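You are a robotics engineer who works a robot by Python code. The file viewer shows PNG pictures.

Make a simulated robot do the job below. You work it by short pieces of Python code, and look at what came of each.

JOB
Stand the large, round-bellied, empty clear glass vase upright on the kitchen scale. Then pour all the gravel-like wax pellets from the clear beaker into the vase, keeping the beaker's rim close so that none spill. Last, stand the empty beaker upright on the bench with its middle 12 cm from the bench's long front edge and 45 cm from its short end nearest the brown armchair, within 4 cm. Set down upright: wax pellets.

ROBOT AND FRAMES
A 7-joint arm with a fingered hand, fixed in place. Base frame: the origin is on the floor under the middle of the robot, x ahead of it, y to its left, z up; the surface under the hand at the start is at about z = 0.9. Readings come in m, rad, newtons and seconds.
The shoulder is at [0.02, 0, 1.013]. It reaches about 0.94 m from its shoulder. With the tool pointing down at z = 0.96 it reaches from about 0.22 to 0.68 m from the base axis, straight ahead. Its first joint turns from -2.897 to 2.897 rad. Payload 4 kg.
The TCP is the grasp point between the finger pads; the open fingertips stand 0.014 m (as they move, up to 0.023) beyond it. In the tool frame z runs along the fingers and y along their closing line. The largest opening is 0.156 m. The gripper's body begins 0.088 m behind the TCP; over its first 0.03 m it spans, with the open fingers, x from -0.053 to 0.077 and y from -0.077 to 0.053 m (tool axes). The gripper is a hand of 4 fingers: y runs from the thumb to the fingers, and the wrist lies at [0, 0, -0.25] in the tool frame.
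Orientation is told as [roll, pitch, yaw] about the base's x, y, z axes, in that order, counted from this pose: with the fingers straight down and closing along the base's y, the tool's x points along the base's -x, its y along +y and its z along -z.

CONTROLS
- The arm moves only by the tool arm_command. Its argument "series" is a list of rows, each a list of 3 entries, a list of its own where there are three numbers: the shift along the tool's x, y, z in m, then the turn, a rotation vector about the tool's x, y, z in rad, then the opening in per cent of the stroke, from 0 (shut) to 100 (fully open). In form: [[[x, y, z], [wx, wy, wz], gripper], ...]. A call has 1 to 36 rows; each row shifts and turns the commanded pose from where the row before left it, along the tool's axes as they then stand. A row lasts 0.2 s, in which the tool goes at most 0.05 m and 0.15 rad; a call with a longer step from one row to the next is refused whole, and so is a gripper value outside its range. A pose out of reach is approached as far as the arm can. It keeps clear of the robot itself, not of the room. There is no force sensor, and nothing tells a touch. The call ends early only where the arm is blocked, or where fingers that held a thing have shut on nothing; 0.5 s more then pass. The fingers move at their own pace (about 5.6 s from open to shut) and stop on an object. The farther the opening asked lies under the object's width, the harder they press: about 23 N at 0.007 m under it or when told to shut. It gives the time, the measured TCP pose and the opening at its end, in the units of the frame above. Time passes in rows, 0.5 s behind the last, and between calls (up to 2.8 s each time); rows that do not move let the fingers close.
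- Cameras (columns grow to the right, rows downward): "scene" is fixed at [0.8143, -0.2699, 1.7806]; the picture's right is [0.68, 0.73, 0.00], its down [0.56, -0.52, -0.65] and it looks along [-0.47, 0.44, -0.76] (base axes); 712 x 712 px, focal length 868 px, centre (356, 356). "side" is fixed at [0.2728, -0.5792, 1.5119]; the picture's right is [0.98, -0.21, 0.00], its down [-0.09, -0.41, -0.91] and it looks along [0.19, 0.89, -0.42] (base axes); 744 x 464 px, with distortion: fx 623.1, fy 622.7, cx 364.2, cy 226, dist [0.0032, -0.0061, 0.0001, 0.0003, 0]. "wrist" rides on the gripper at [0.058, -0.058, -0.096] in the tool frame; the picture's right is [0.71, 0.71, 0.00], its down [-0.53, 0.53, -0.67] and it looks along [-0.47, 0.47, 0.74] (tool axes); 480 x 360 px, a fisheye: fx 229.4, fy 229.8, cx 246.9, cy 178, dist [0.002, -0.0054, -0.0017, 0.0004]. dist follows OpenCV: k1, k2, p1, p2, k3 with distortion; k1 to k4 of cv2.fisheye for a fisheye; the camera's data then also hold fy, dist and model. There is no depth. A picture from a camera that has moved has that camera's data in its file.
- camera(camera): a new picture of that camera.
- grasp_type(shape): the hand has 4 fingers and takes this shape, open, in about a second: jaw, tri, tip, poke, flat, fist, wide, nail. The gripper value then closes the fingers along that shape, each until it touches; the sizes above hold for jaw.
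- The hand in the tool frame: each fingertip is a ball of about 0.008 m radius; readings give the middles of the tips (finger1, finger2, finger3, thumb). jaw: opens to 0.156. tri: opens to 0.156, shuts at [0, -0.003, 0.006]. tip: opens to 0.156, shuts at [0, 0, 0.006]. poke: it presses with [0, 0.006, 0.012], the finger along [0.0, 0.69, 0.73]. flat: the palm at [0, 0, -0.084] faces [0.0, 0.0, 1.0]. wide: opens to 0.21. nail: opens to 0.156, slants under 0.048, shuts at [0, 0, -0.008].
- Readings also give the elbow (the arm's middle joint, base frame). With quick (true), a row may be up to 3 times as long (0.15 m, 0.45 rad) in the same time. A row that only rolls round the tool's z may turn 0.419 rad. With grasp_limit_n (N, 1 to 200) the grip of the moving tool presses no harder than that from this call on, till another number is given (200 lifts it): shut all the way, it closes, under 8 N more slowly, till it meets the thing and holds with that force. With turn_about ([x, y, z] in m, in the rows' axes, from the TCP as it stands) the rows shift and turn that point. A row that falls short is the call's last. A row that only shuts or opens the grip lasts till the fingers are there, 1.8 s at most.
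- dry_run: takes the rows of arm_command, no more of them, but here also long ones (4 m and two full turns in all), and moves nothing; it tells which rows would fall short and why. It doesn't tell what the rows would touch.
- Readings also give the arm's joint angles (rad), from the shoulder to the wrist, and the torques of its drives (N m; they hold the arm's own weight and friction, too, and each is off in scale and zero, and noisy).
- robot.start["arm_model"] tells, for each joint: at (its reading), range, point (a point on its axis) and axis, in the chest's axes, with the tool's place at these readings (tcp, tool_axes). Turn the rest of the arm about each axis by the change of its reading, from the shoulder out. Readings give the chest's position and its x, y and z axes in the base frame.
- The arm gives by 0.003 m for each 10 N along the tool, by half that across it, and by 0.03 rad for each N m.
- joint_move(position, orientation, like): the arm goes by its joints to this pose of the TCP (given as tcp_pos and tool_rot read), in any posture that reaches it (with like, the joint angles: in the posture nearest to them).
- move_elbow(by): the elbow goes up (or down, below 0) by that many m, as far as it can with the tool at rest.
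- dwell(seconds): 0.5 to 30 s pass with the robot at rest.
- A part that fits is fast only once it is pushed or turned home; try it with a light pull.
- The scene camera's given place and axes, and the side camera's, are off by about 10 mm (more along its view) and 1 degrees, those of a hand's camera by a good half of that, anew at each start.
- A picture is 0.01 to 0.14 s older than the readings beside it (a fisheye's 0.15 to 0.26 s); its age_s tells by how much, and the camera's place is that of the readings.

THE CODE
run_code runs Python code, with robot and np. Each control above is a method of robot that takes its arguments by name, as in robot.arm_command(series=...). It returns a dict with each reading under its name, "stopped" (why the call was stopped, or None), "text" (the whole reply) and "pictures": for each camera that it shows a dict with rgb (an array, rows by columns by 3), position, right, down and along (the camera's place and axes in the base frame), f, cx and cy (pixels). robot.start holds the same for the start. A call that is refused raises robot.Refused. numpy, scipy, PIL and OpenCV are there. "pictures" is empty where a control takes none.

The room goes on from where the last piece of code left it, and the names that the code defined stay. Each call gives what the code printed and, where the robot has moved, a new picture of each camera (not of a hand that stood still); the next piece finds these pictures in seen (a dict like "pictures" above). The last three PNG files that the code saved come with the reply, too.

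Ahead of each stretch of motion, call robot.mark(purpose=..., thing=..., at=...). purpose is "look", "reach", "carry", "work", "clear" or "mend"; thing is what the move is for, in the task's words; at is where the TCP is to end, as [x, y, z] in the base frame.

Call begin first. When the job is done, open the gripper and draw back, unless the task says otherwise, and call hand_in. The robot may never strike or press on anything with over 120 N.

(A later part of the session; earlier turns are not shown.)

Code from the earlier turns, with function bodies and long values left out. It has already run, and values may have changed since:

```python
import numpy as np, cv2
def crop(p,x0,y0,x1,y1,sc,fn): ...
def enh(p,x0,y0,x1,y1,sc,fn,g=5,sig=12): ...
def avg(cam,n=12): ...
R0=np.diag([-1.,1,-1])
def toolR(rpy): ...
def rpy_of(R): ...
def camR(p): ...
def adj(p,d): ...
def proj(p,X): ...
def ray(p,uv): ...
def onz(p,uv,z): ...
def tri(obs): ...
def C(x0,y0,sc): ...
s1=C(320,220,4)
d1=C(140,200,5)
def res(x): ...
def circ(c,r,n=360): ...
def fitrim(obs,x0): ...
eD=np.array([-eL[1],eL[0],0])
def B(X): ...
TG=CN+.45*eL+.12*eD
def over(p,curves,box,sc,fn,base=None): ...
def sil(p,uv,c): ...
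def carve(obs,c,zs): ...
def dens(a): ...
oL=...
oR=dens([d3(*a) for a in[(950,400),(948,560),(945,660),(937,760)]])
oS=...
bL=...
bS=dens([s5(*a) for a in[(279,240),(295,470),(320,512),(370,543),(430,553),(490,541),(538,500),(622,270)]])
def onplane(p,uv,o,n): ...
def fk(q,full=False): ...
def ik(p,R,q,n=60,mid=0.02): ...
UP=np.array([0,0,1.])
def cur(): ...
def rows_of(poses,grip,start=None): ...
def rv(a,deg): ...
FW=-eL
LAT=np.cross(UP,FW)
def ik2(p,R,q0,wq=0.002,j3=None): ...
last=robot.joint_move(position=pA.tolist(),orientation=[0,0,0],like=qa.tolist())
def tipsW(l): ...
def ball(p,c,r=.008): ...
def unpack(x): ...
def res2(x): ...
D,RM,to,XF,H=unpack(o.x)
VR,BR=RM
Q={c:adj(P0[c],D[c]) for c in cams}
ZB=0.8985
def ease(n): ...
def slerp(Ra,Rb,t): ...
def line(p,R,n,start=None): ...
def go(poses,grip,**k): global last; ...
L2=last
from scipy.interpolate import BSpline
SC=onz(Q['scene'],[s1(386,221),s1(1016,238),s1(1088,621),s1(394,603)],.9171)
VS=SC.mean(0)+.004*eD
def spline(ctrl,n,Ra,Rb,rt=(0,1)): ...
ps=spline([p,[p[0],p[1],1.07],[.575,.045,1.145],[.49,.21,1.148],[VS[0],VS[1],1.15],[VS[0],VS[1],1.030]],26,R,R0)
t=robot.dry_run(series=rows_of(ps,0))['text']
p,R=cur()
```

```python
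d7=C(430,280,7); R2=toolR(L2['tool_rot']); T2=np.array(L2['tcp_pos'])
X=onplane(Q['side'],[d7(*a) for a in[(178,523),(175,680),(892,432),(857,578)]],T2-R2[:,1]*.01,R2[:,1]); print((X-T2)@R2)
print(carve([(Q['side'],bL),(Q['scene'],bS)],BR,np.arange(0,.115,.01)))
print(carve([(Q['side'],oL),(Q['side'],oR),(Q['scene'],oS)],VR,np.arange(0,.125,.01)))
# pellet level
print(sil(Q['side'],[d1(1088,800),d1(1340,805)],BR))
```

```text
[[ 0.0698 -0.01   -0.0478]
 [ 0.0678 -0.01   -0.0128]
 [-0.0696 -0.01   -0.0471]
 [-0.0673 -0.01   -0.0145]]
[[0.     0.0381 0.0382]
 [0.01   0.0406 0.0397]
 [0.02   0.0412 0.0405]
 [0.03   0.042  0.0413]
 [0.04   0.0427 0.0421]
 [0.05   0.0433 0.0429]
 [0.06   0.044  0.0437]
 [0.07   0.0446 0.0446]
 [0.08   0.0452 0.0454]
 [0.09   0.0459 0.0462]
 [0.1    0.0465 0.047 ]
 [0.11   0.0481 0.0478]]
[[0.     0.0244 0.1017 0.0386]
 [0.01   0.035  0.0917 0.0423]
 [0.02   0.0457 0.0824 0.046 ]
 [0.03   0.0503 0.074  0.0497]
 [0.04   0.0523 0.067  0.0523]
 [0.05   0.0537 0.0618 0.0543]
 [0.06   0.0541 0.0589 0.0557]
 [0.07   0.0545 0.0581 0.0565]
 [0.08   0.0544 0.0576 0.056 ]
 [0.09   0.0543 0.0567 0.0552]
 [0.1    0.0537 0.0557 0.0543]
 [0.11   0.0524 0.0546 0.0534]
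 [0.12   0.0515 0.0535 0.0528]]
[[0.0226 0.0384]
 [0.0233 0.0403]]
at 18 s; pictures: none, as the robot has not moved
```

```python
from scipy.optimize import brentq, fsolve
HB=.1105
def rb(z): return .0392+.079*z
def finger(rho):
    rd=np.interp(rho,[.045,.058,.086],[.060,.0675,.081]); J=np.array([[.041,-.088],[.070,-.047],[rd,-.014],[rho,.006]])
    t=np.linspace(0,3,31); return np.c_[np.interp(t,range(4),J[:,0]),np.interp(t,range(4),J[:,1])],np.interp(t,range(4),[.011,.0095,.0085,.008])
DIRS=np.array([[1,0,0],[0,1,0],[-1,0,0],[0,-1,0.]])
def hand(rho):
    f,r=finger(rho); return np.array([np.outer(f[:,0],d)+np.outer(f[:,1],[0,0,1]) for d in DIRS]),r
def dbeak(X):  # X rel. to beaker's foot, upright
    r=np.hypot(X[...,0],X[...,1]); z=X[...,2]; zc=np.clip(z,0,HB); return np.where(z<=HB,r-rb(zc),np.hypot(r-rb(HB),z-HB))
for phi in (40,45,50,55,60,65):
  Rg=rv(LAT,-(90-phi))@R0
  for below in (.012,.018,.025):
    def eq(x):
        Hh,r=hand(x[2]); W=Hh@Rg.T+x[0]*FW+x[1]*UP; d=dbeak(W[:,-1])-.007; return [d[0],d[2],W[0,-1,2]-(HB-below)]
    x=fsolve(eq,[0,.07,.055]); Hh,r=hand(x[2]); W=Hh@Rg.T+x[0]*FW+x[1]*UP; d=dbeak(W)-r
    al=[]
    for i in (0,2):
        n=np.r_[W[i,-1,:2]/np.linalg.norm(W[i,-1,:2]),-.079]; n/=np.linalg.norm(n); al.append(np.degrees(np.arcsin(n@Rg[:,2])))
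    lipb=rb(HB)*FW+HB*UP; low=[]
    for th in (90,110,125,140):
        Z=((W-lipb)@rv(LAT,th).T)[...,2]-r; low.append(Z.min())
    print(phi,below,x,'link clr up/low',d[0,:24].min().round(4),d[2,:24].min().round(4),'ang',np.round(al,1),'az',np.degrees(np.arctan2(abs(W[0,-1]@LAT),W[0,-1]@FW)).round(0),'lowtip z',W[2,-1,2].round(3),np.round(low,3))
```

```text
40 0.012 [0.0002 0.0694 0.0609] link clr up/low -0.0033 0.0087 ang [ 30.7 -17.8] az 53.0 lowtip z 0.033 [0.007 0.011 0.011 0.003]
40 0.018 [0.0002 0.0637 0.0604] link clr up/low -0.0043 0.0089 ang [ 30.7 -17.8] az 53.0 lowtip z 0.027 [0.008 0.013 0.014 0.007]
40 0.025 [0.0001 0.0571 0.0597] link clr up/low -0.0064 0.0091 ang [ 30.7 -17.8] az 53.0 lowtip z 0.021 [0.008 0.016 0.018 0.013]
45 0.012 [-0.0002  0.0731  0.0595] link clr up/low -0.0025 0.0092 ang [ 29.8 -18.1] az 51.0 lowtip z 0.039 [ 0.006  0.009  0.007 -0.003]
45 0.018 [-0.0002  0.0673  0.0589] link clr up/low -0.0028 0.0094 ang [ 29.8 -18.1] az 51.0 lowtip z 0.034 [0.006 0.012 0.011 0.001]
45 0.025 [-0.0002  0.0606  0.0583] link clr up/low -0.0052 0.0096 ang [ 29.8 -18.1] az 51.0 lowtip z 0.027 [0.007 0.014 0.015 0.006]
50 0.012 [-0.0004  0.0767  0.0582] link clr up/low -0.0016 0.0095 ang [ 28.3 -17.5] az 50.0 lowtip z 0.046 [ 0.005  0.008  0.004 -0.01 ]
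50 0.018 [-0.0004  0.0709  0.0576] link clr up/low -0.0018 0.0096 ang [ 28.3 -17.5] az 50.0 lowtip z 0.04 [ 0.005  0.01   0.008 -0.005]
50 0.025 [-0.0005  0.0642  0.057 ] link clr up/low -0.0036 0.0098 ang [ 28.3 -17.5] az 50.0 lowtip z 0.034 [0.006 0.013 0.011 0.   ]
55 0.012 [-0.0006  0.0803  0.057 ] link clr up/low -0.0006 0.0095 ang [ 26.4 -16.1] az 48.0 lowtip z 0.052 [ 0.004  0.005 -0.002 -0.015]
55 0.018 [-0.0006  0.0745  0.0565] link clr up/low -0.001 0.0096 ang [ 26.4 -16.1] az 48.0 lowtip z 0.047 [ 0.004  0.007  0.001 -0.011]
55 0.025 [-0.0006  0.0678  0.0559] link clr up/low -0.0022 0.0098 ang [ 26.4 -16.1] az 48.0 lowtip z 0.04 [ 0.005  0.01   0.005 -0.006]
60 0.012 [-0.0006  0.0839  0.056 ] link clr up/low 0.0004 0.0093 ang [ 24.  -14.1] az 47.0 lowtip z 0.059 [ 0.003  0.002 -0.008 -0.021]
60 0.018 [-0.0006  0.0781  0.0555] link clr up/low -0.0001 0.0095 ang [ 24.  -14.1] az 47.0 lowtip z 0.053 [ 0.004  0.005 -0.005 -0.016]
60 0.025 [-0.0007  0.0713  0.0549] link clr up/low -0.0006 0.0096 ang [ 24.  -14.1] az 47.0 lowtip z 0.047 [ 0.004  0.007 -0.001 -0.011]
65 0.012 [-0.0006  0.0875  0.0552] link clr up/low 0.0014 0.009 ang [ 21.2 -11.7] az 46.0 lowtip z 0.066 [ 0.003 -0.001 -0.014 -0.026]
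65 0.018 [-0.0006  0.0816  0.0547] link clr up/low 0.0008 0.0091 ang [ 21.2 -11.7] az 46.0 lowtip z 0.06 [ 0.003  0.001 -0.01  -0.021]
65 0.025 [-0.0006  0.0748  0.0541] link clr up/low 0.001 0.0093 ang [ 21.2 -11.7] az 46.0 lowtip z 0.053 [ 0.003  0.003 -0.006 -0.016]
at 18 s; pictures: none, as the robot has not moved
```

```python
phi=60; Rg=rv(LAT,-(90-phi))@R0
BF=np.array([BR[0],BR[1],ZB]); pg=BF+.075*UP-.0006*FW
p,R=cur(); VF=np.array([p[0]+.001,p[1]-.0006,.9171]); HV=.131
def rvz(z): return np.interp(z,[0,.01,.02,.03,.05,.07,.09,.131],[.024,.035,.045,.05,.0545,.056,.055,.052])
def dvase(X):
    X=X-VF; r=np.hypot(X[...,0],X[...,1]); z=X[...,2]; return np.where(z<=HV,np.abs(r-rvz(z)),np.hypot(r-.051,z-HV))
pre=pg+.035*UP-.006*FW
ps=spline([p,[p[0],p[1],1.105],[.445,.29,1.112],[pre[0]+.004,pre[1]-.004,1.10],pre],17,R,Rg,rt=(.2,.8))
for i,(a,Ra) in enumerate(ps):
    Hh,r=hand(.072 if i<3 else .08); W=Hh@Ra.T+a; print(a,(dvase(W)-r).min().round(3),(dbeak(W-BF)-r).min().round(3))
t=robot.dry_run(series=rows_of(ps,95))['text']; print(t)
if t.startswith('every'):
    robot.mark(purpose='clear',thing='glass vase',at=[float(p[0]),float(p[1]),float(p[2])])
    go([(p,R)],84)
    robot.mark(purpose='reach',thing='clear beaker',at=pg.tolist())
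    go(ps,95)
```

```text
[0.4126 0.3848 1.0202] 0.009 0.088
[0.4127 0.3845 1.0302] 0.009 0.089
[0.4131 0.3833 1.0458] 0.01 0.092
[0.4144 0.3796 1.0657] 0.019 0.09
[0.4174 0.3706 1.0879] 0.029 0.096
[0.4241 0.3513 1.1053] 0.047 0.095
[0.4335 0.3239 1.1093] 0.059 0.083
[0.4438 0.295  1.1098] 0.063 0.075
[0.4547 0.2658 1.1087] 0.064 0.072
[0.4657 0.2372 1.1064] 0.074 0.065
[0.4759 0.2109 1.0989] 0.087 0.052
[0.4825 0.1928 1.0801] 0.093 0.034
[0.4853 0.1843 1.0577] 0.091 0.022
[0.4859 0.1812 1.0376] 0.089 0.021
[0.4858 0.1806 1.022 ] 0.087 0.023
[0.4855 0.1807 1.012 ] 0.086 0.024
[0.4853 0.1808 1.0085] 0.086 0.024
every row is in reach
fingertips at the last pose, as now bent (base frame): [[0.429, 0.178, 1.021], [0.487, 0.236, 1.021], [0.538, 0.187, 0.98], [0.479, 0.127, 0.98]]
None
time: 19.7
tcp_pos: [0.413, 0.386, 1.0141]
tool_rot: [-0.003, -0.002, 0.0]
gripper_width: 0.1308
shape: jaw
fingertips: [[0.0734, -0.0004, 0.006], [-0.0002, 0.073, 0.0062], [-0.0736, 0.0004, 0.0067], [-0.0005, -0.0738, 0.0059]]
joint angles: [-0.175, 0.675, 1.011, 1.239, 2.578, -1.513, 2.676]
joint torques: [0.35, -15.48, 4.81, -6.49, -0.03, -0.01, -0.01]
elbow: [0.2288, 0.0704, 1.255]
joints allow a turn about the tool's z of: [0.349, -5.934]
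None
time: 23.7
tcp_pos: [0.4851, 0.1809, 1.0075]
tool_rot: [0.385, 0.361, 0.069]
gripper_width: 0.148
shape: jaw
fingertips: [[0.0824, 0.0, 0.0055], [-0.0007, 0.0823, 0.0063], [-0.0815, -0.0001, 0.0057], [-0.0001, -0.082, 0.0057]]
joint angles: [0.565, 1.063, 1.522, 1.274, 2.597, -1.691, 2.354]
joint torques: [0.57, -16.15, 7.89, -3.11, 0.56, 0.03, 0.0]
elbow: [0.2798, -0.1232, 1.1713]
joints allow a turn about the tool's z of: [0.698, -5.585]
at 24 s; pictures: scene, wrist, side
```

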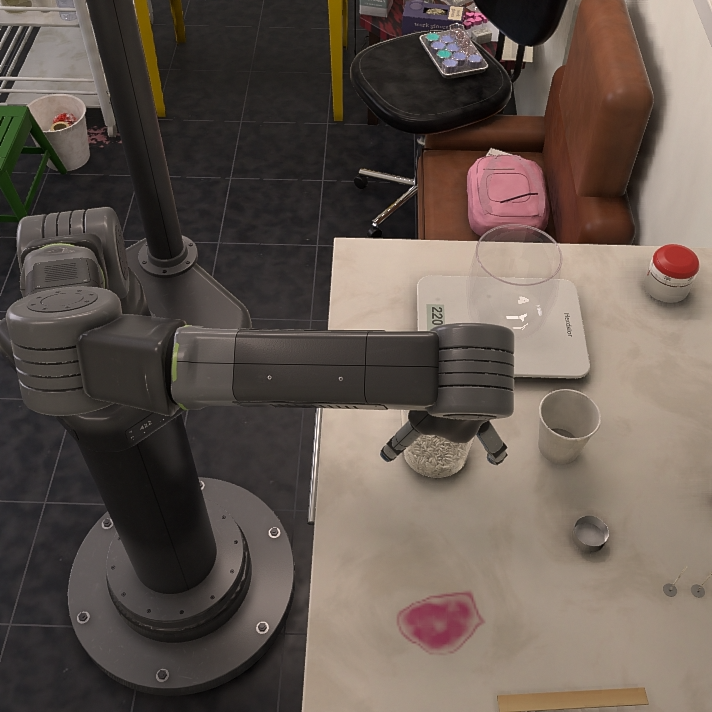

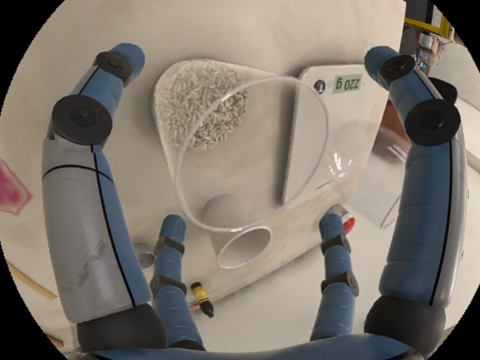

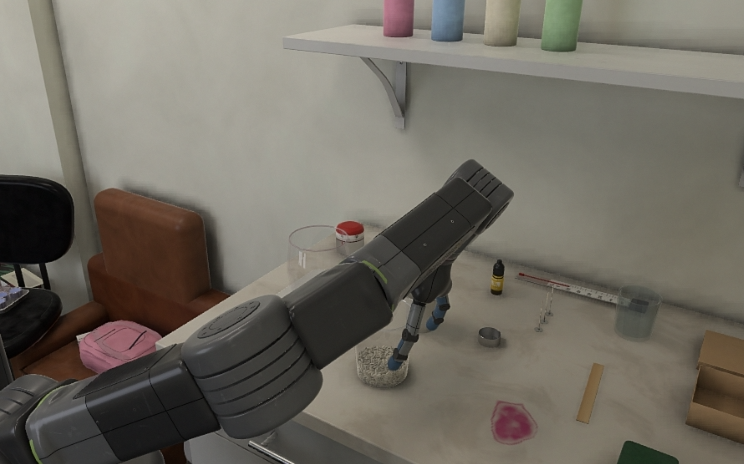

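```python
P5=dict(seen); L5=last
cv=[circ(VF+UP*.1302,VR[3],60),circ(BR[:3],BR[3],60)]
p=adj(P5['wrist'],D['wrist']); over(p,cv+[ball(p,t) for t in tipsW(last)]+[circ(BF,.039,60),np.array(list(XF.values()))],(130,30,420,280),5,'a.png')
over(adj(P5['side'],D['side']),cv,(270,210,370,290),10,'b.png')
over(adj(P5['scene'],D['scene']),cv+[circ(VF,.024,30)],(410,210,600,350),7,'c.png')
```

```text
at 24 s; pictures: a.png, b.png, c.png
```

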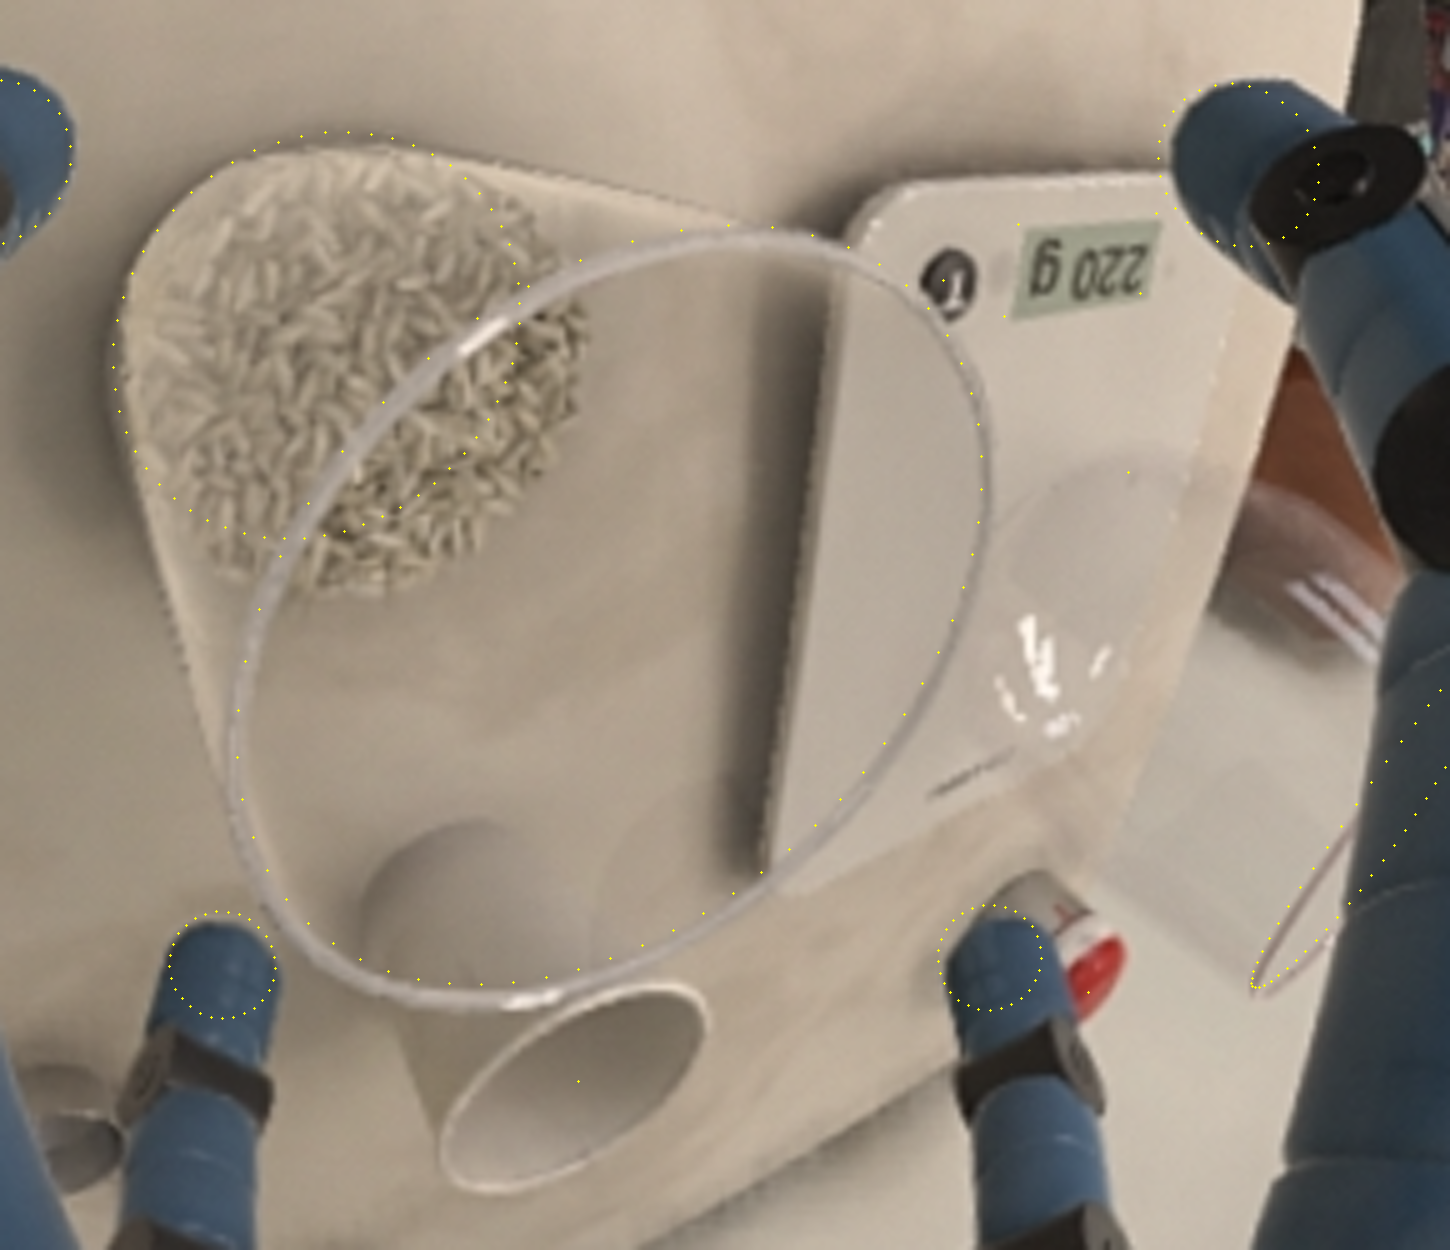

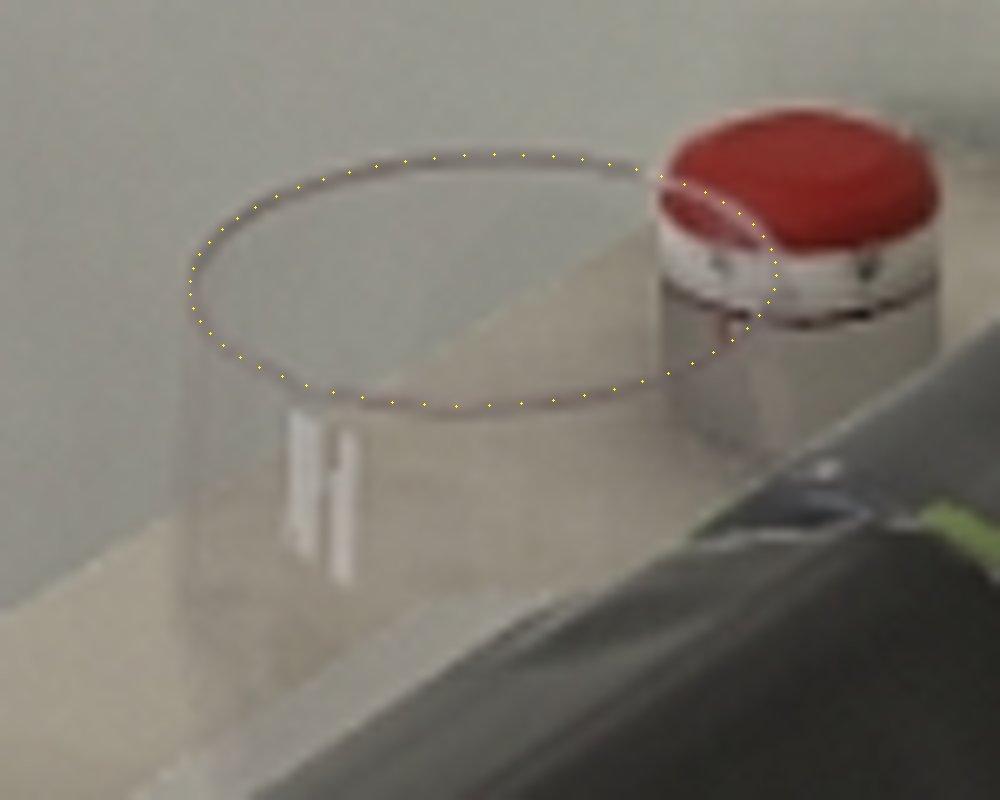

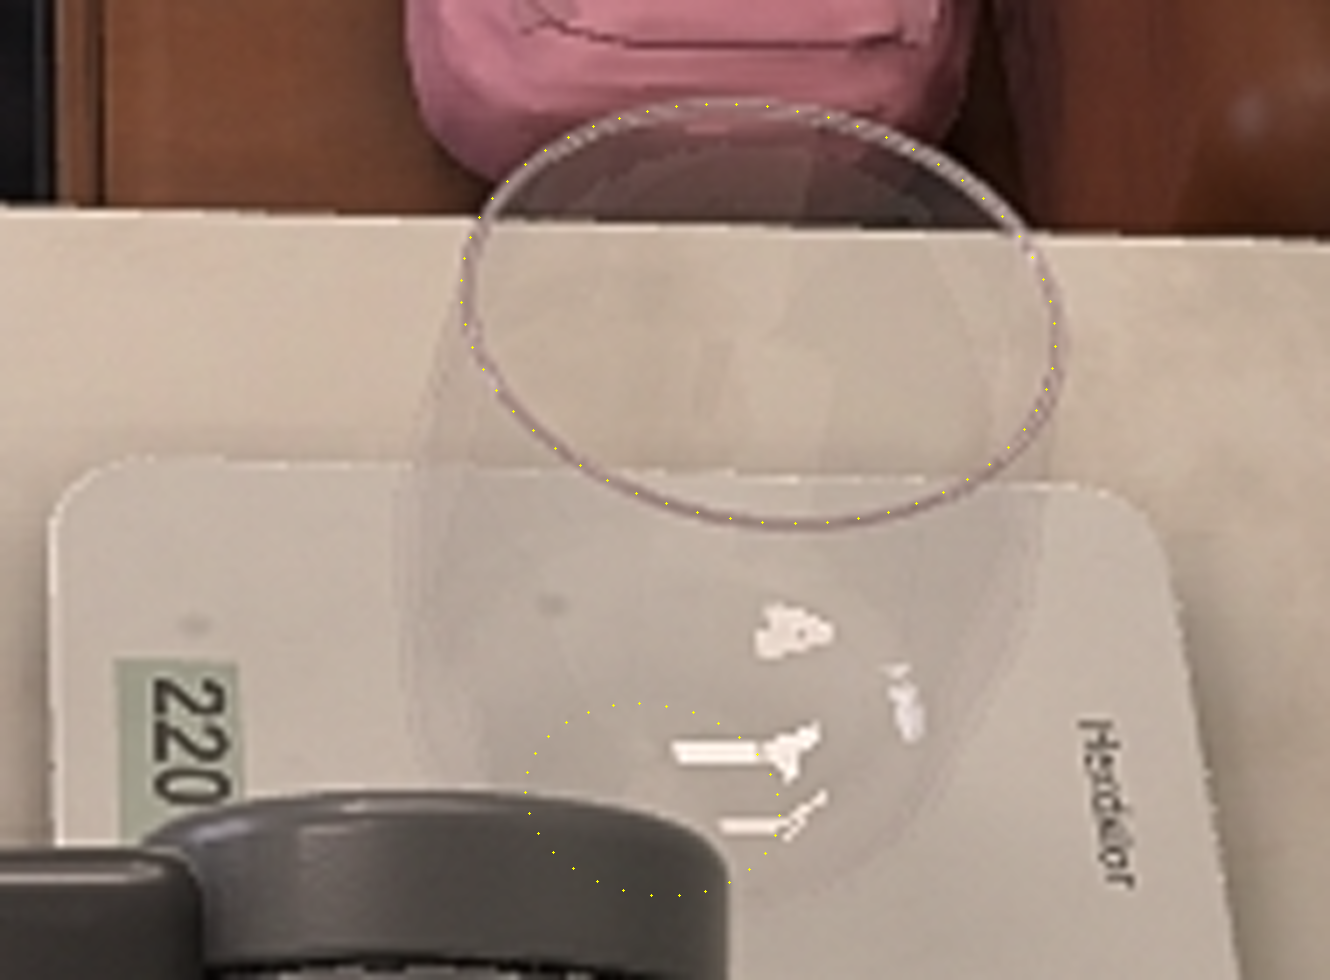

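```python
BF=BF+.001*eD; pg=BF+.075*UP-.0006*FW
lip0=BF+HB*UP+rb(HB)*FW; lip=VF+UP*(HV+.018)-.015*FW
plan=[(pg,Rg),(pg+UP*.06,Rg)]
for th in (30,45,60,75,90,105,120,135,145,120,90,60,30):
    M=rv(LAT,th); plan.append((lip+M@(pg-lip0),M@Rg))
plan+=[plan[1],(np.array([TG[0],TG[1],pg[2]]),Rg)]
t=robot.dry_run(series=rows_of(plan,95))['text']; print(t)
if t.startswith('every'):
    ps=line(pg,Rg,5)
    go(ps+[ps[-1]]*2,list(np.linspace(90,76,5))+[0,0],grasp_limit_n=12)
```

```text
every row is in reach
fingertips at the last pose, as now bent (base frame): [[0.449, 0.105, 0.998], [0.531, 0.187, 0.998], [0.602, 0.116, 0.94], [0.519, 0.034, 0.94]]
None
time: 27.2
tcp_pos: [0.4797, 0.1854, 0.9752]
tool_rot: [0.383, 0.36, 0.068]
gripper_width: 0.0895
shape: jaw
fingertips: [[0.0511, -0.0005, 0.0056], [-0.0003, 0.0492, 0.006], [-0.053, -0.0002, 0.0059], [-0.0008, -0.0548, 0.0067]]
joint angles: [0.585, 1.087, 1.494, 1.354, 2.58, -1.614, 2.353]
joint torques: [0.08, -15.97, 8.3, -3.01, 0.73, -0.04, 0.03]
elbow: [0.2831, -0.1302, 1.161]
joints allow a turn about the tool's z of: [0.698, -5.585]
at 27 s; pictures: scene, wrist, side
```

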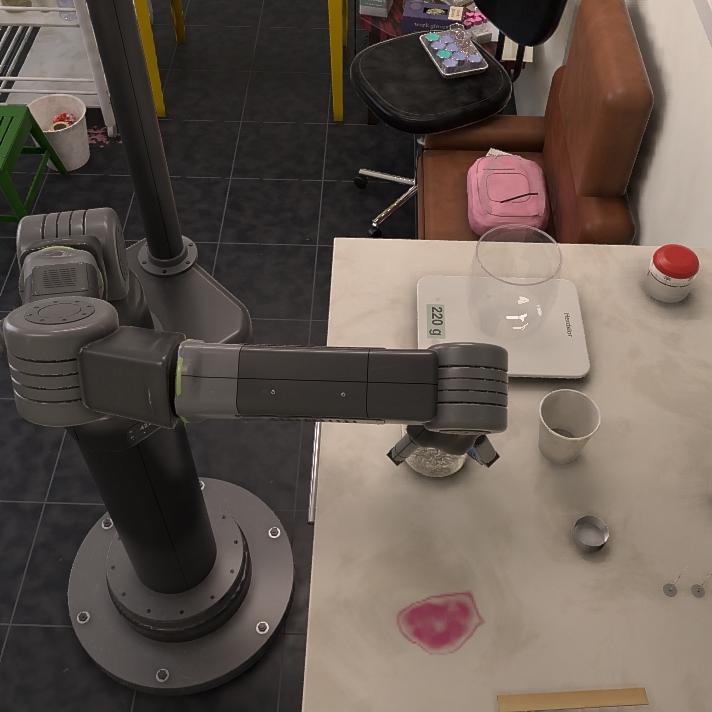

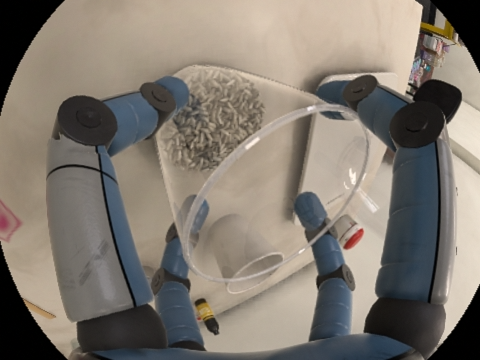

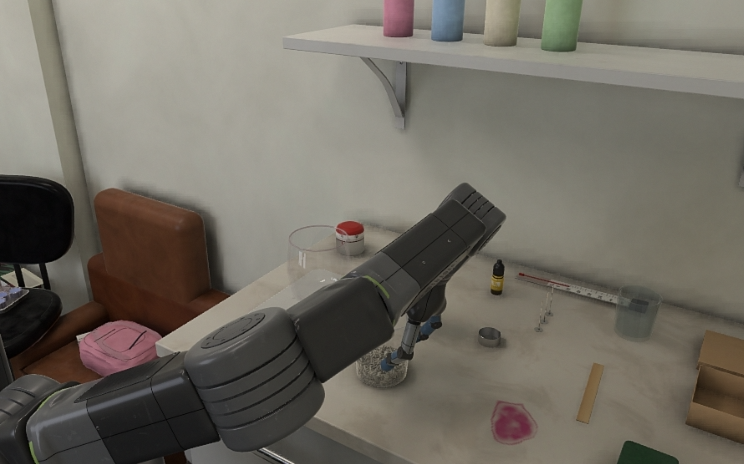

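```python
P6=dict(seen); L6=last
p=adj(P6['wrist'],D['wrist']); over(p,[circ(BF+.1095*UP,BR[3],90)]+[ball(p,t) for t in tipsW(last)]+[circ(BF,.039,60)],(120,40,410,300),5,'a.png')
p=adj(P6['side'],D['side']); over(p,[circ(BF,.039,60)]+[ball(p,t) for t in tipsW(last)],(340,300,460,400),10,'b.png')
```

```text
at 27 s; pictures: a.png, b.png
```

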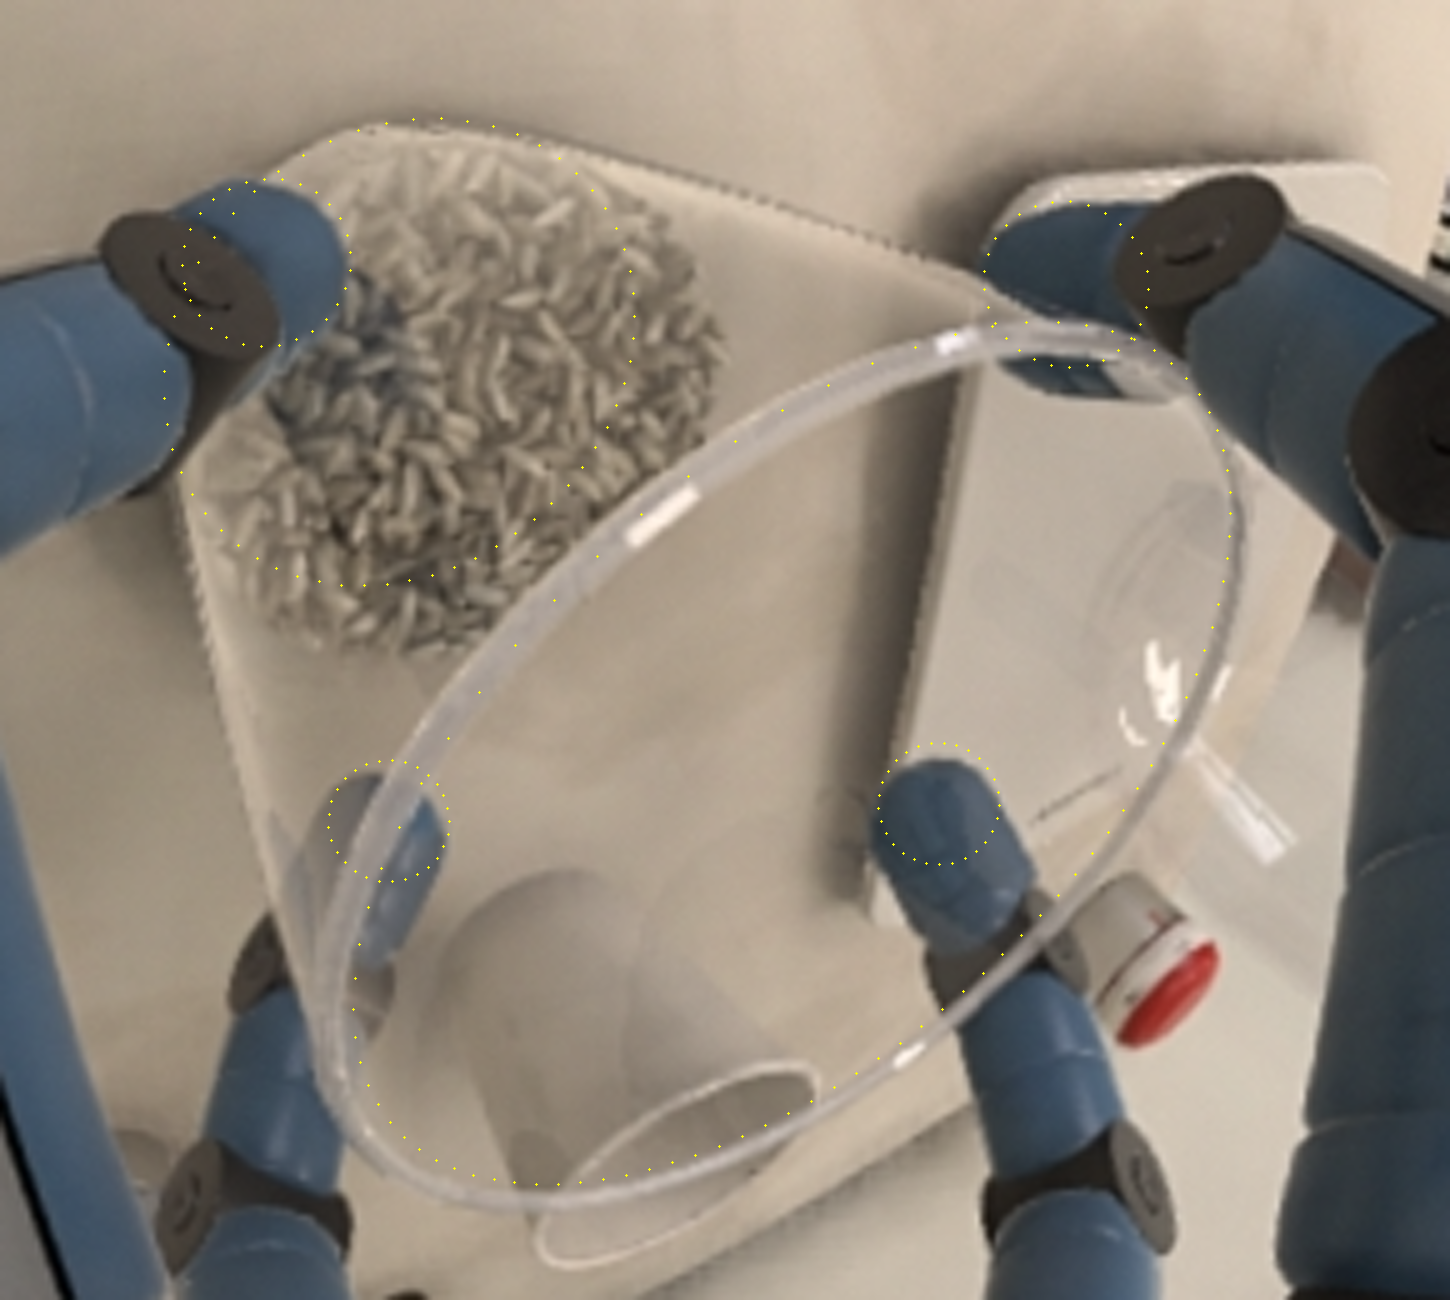

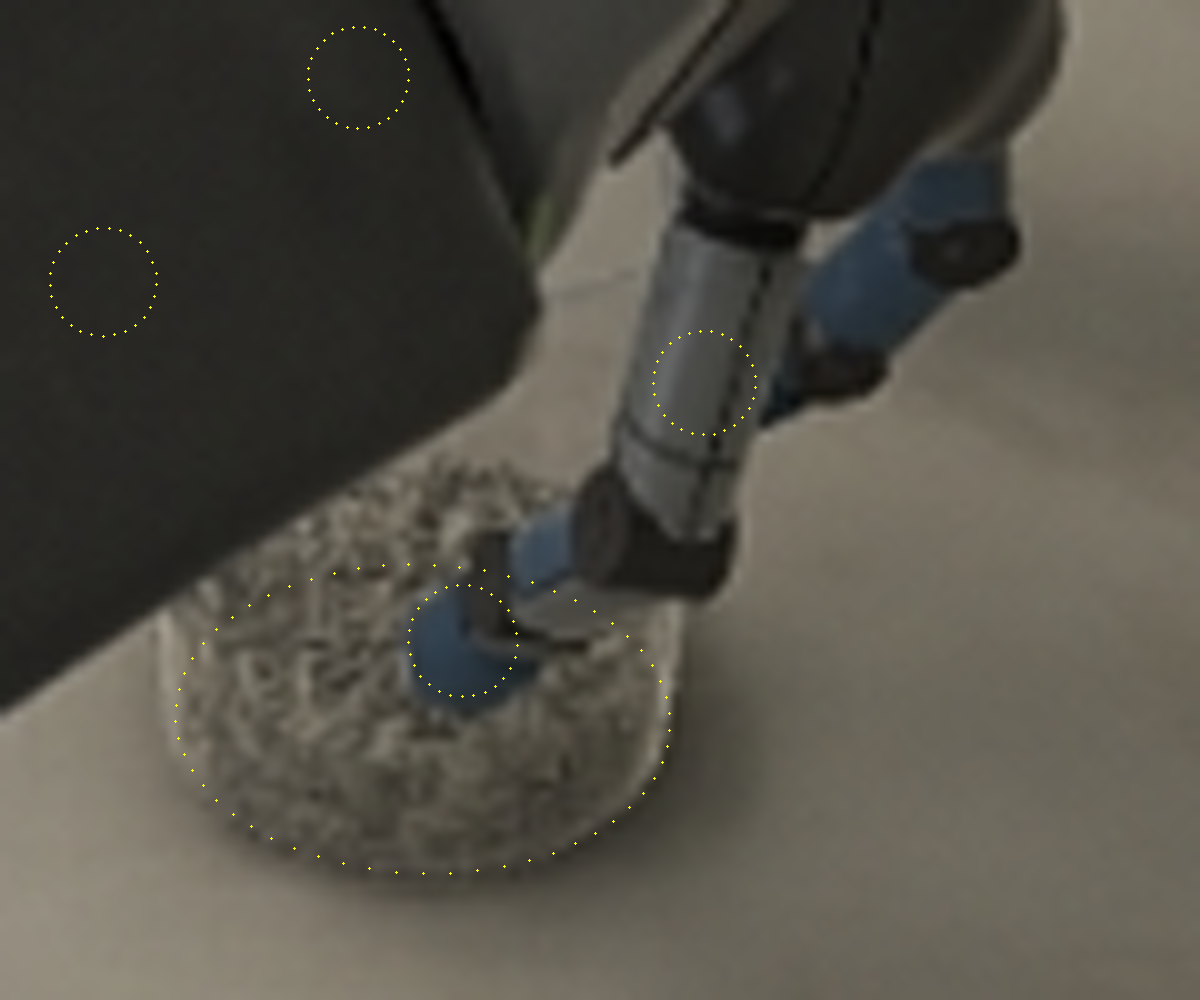

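```python
pG,RG6=cur()
# beaker frame in the tool
Bo=RG6.T@(BF-pG); BRt=RG6.T
lipT=RG6.T@(lip0-pG)
RIM=VF+UP*HV
def pose(th,u,v,w):
    R=rv(LAT,th)@RG6; return RIM+u*FW+v*eD+w*UP-R@lipT,R
a=np.linspace(0,6.283,48); BS=np.array([[rb(z)*np.cos(t),rb(z)*np.sin(t),z] for z in np.linspace(0,HB,40) for t in a])
CUP=XF['cup']
def clr(p,R):
    Wb=(BS@BRt.T+Bo)@R.T+p; Hh,r=hand(.052); W=Hh@R.T+p
    body=np.array([[rr*np.cos(t),rr*np.sin(t),z] for z,rr in((-.085,.048),(-.1,.05),(-.12,.042),(-.14,.033),(-.17,.035)) for t in a])@R.T+p
    dc=lambda X: np.hypot(np.clip(np.linalg.norm(X[...,:2]-CUP[:2],axis=-1)-.033,0,9),np.clip(X[...,2]-CUP[2],0,9))
    return np.array([dvase(Wb).min(),(dvase(W)-r).min(),dvase(body).min(),dc(Wb).min(),(dc(W)-r).min()])
d=lip0-RIM; A_=np.array([0,d@FW,d@eD,d@UP]); print(A_)
ps=line(*pose(3,A_[1]+.004,A_[2]+.002,.012),6)
robot.mark(purpose='carry',thing='clear beaker',at=pose(60,-.025,0,.03)[0].tolist())
go(ps,0)
```

```text
[ 0.     -0.1402 -0.0918 -0.0391]
None
time: 29.0
tcp_pos: [0.4802, 0.186, 1.0289]
tool_rot: [0.348, 0.33, 0.053]
gripper_width: 0.0895
shape: jaw
fingertips: [[0.0511, -0.0005, 0.0056], [-0.0003, 0.0492, 0.006], [-0.053, -0.0002, 0.0059], [-0.0008, -0.0548, 0.0067]]
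joint angles: [0.55, 1.002, 1.522, 1.264, 2.609, -1.702, 2.372]
joint torques: [-0.03, -16.42, 8.15, -4.14, 0.72, -0.07, 0.04]
elbow: [0.2729, -0.1122, 1.1895]
joints allow a turn about the tool's z of: [0.698, -5.585]
at 29 s; pictures: scene, wrist, side
```

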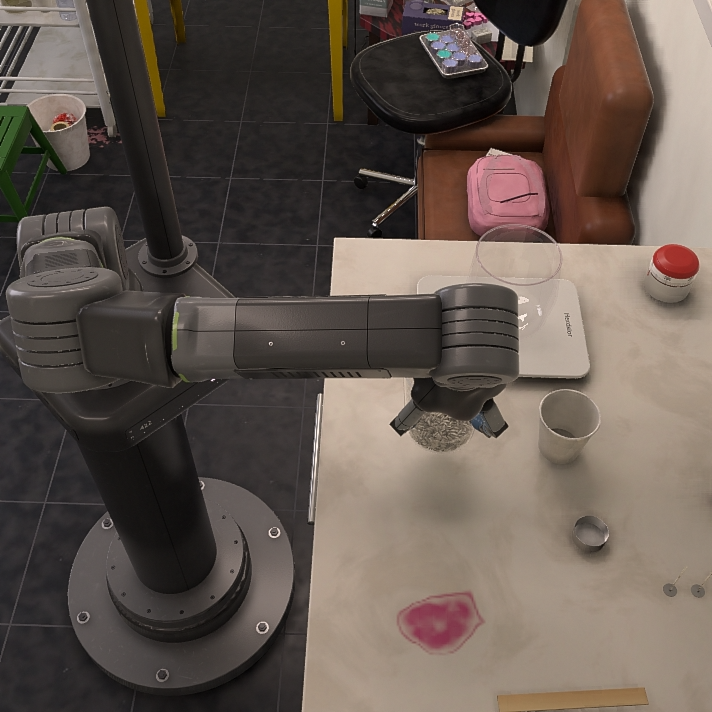

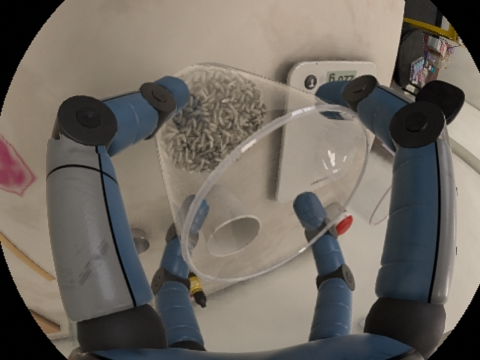

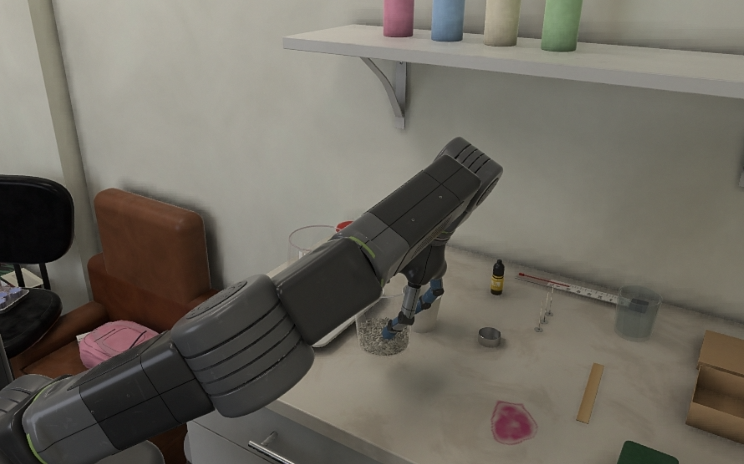

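```python
P7=dict(seen); L7=last
from scipy.interpolate import PchipInterpolator as PC
WP=np.array([[3,A_[1]+.004,A_[2]+.002,.012],[15,-.108,-.066,.036],[35,-.062,-.022,.046],[60,-.025,0,.029],[80,-.017,0,.017],[100,-.015,0,.013],[120,-.013,0,.015],[135,-.012,0,.021],[145,-.011,0,.029]])
PW=PC(WP[:,0],WP[:,1:])
def ppose(th): return pose(th,*PW(th))
for th in (3,10,20,30,40,50,60,70,80,90,100,110,120,130,140,145): print(th,clr(*ppose(th)))
ps=[ppose(3+57*t) for t in ease(15)]
t=robot.dry_run(series=rows_of(ps,0))['text']; print(t)
if t.startswith('every') and min(clr(*x).min() for x in ps)>.007: go(ps,0)
```

```text
3 [0.1066 0.0986 0.1653 0.0737 0.0858]
10 [0.0898 0.083  0.1543 0.062  0.0876]
20 [0.0665 0.0619 0.1391 0.0507 0.0949]
30 [0.0461 0.046  0.1291 0.0518 0.1084]
40 [0.0335 0.0377 0.1244 0.0599 0.1235]
50 [0.0217 0.0291 0.1177 0.0656 0.1335]
60 [0.0151 0.0228 0.1086 0.0727 0.1389]
70 [0.0132 0.0192 0.093  0.0827 0.1407]
80 [0.0138 0.0177 0.0764 0.0955 0.1427]
90 [0.017  0.0187 0.0622 0.1113 0.1455]
100 [0.0217 0.0192 0.0493 0.1291 0.1494]
110 [0.0278 0.019  0.0384 0.1464 0.1548]
120 [0.0314 0.0142 0.0288 0.1599 0.1605]
130 [0.0335 0.0106 0.0215 0.1698 0.1673]
140 [0.0375 0.0094 0.0164 0.1759 0.1757]
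145 [0.0407 0.0103 0.0144 0.179  0.1797]
every row is in reach
fingertips at the last pose, as now bent (base frame): [[0.422, 0.323, 1.077], [0.473, 0.373, 1.078], [0.519, 0.33, 1.114], [0.466, 0.276, 1.115]]
None
time: 32.3
tcp_pos: [0.469, 0.3295, 1.1015]
tool_rot: [-0.392, -0.368, 0.074]
gripper_width: 0.0895
shape: jaw
fingertips: [[0.0511, -0.0005, 0.0056], [-0.0003, 0.0492, 0.006], [-0.053, -0.0002, 0.0059], [-0.0008, -0.0548, 0.0067]]
joint angles: [-0.3, 0.667, 1.023, 1.089, 2.075, -1.824, 2.646]
joint torques: [-0.11, -16.88, 4.01, -5.97, -0.84, -0.29, 0.02]
elbow: [0.2172, 0.0946, 1.2568]
joints allow a turn about the tool's z of: [0.349, -5.585]
at 33 s; pictures: scene, wrist, side
```

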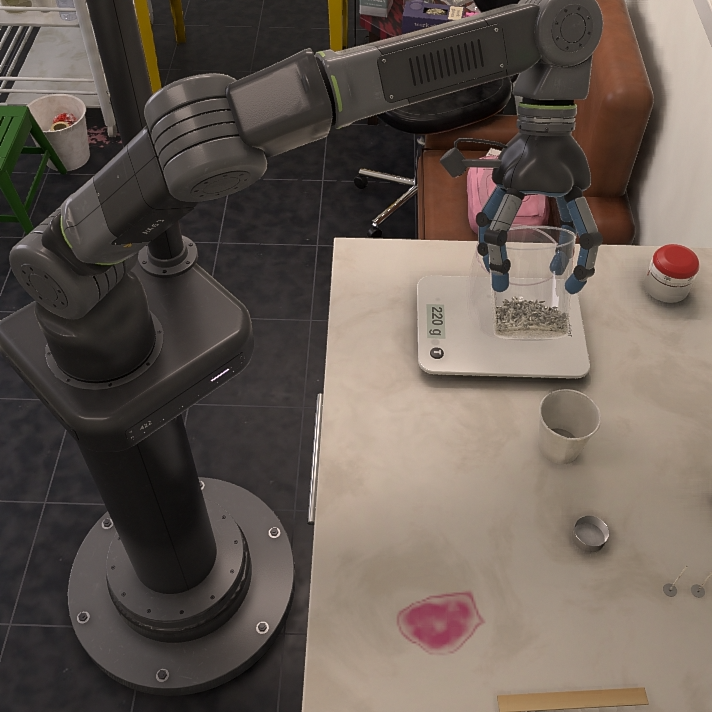

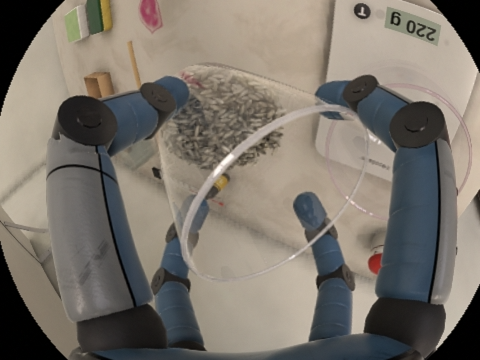

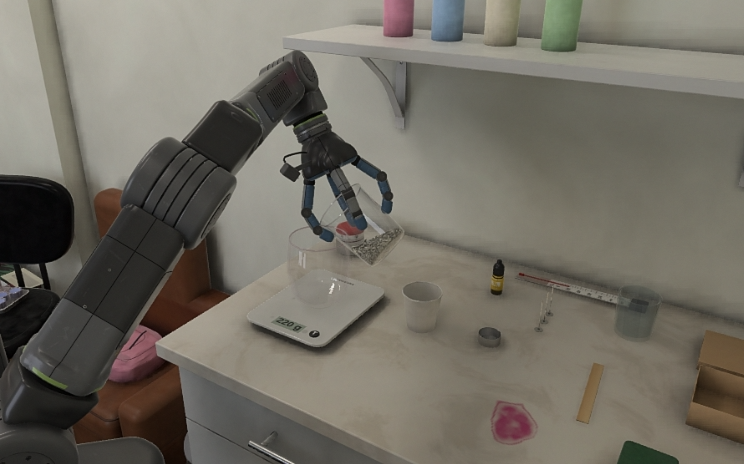

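```python
P8=dict(seen); L8=last
def bcurves():
    p,R=cur(); return [(circ([0,0,z],r,70)@BRt.T+Bo)@R.T+p for z,r in((.1095,.0474),(0,.039))]+[circ(VF+UP*.1302,VR[3],60)]
def show(P):
    over(adj(P['side'],D['side']),bcurves(),(260,160,420,340),7,'a.png')
    over(adj(P['wrist'],D['wrist']),bcurves(),(130,40,480,300),4,'b.png')
    over(adj(P['scene'],D['scene']),bcurves(),(440,190,620,360),6,'c.png')
show(P8)
p,R=cur(); d=p+R@lipT-RIM; print(d@FW,d@eD,d[2])
```

```text
-0.02500553926105892 0.0022406162714131528 0.029172334048833903
at 33 s; pictures: a.png, b.png, c.png
```

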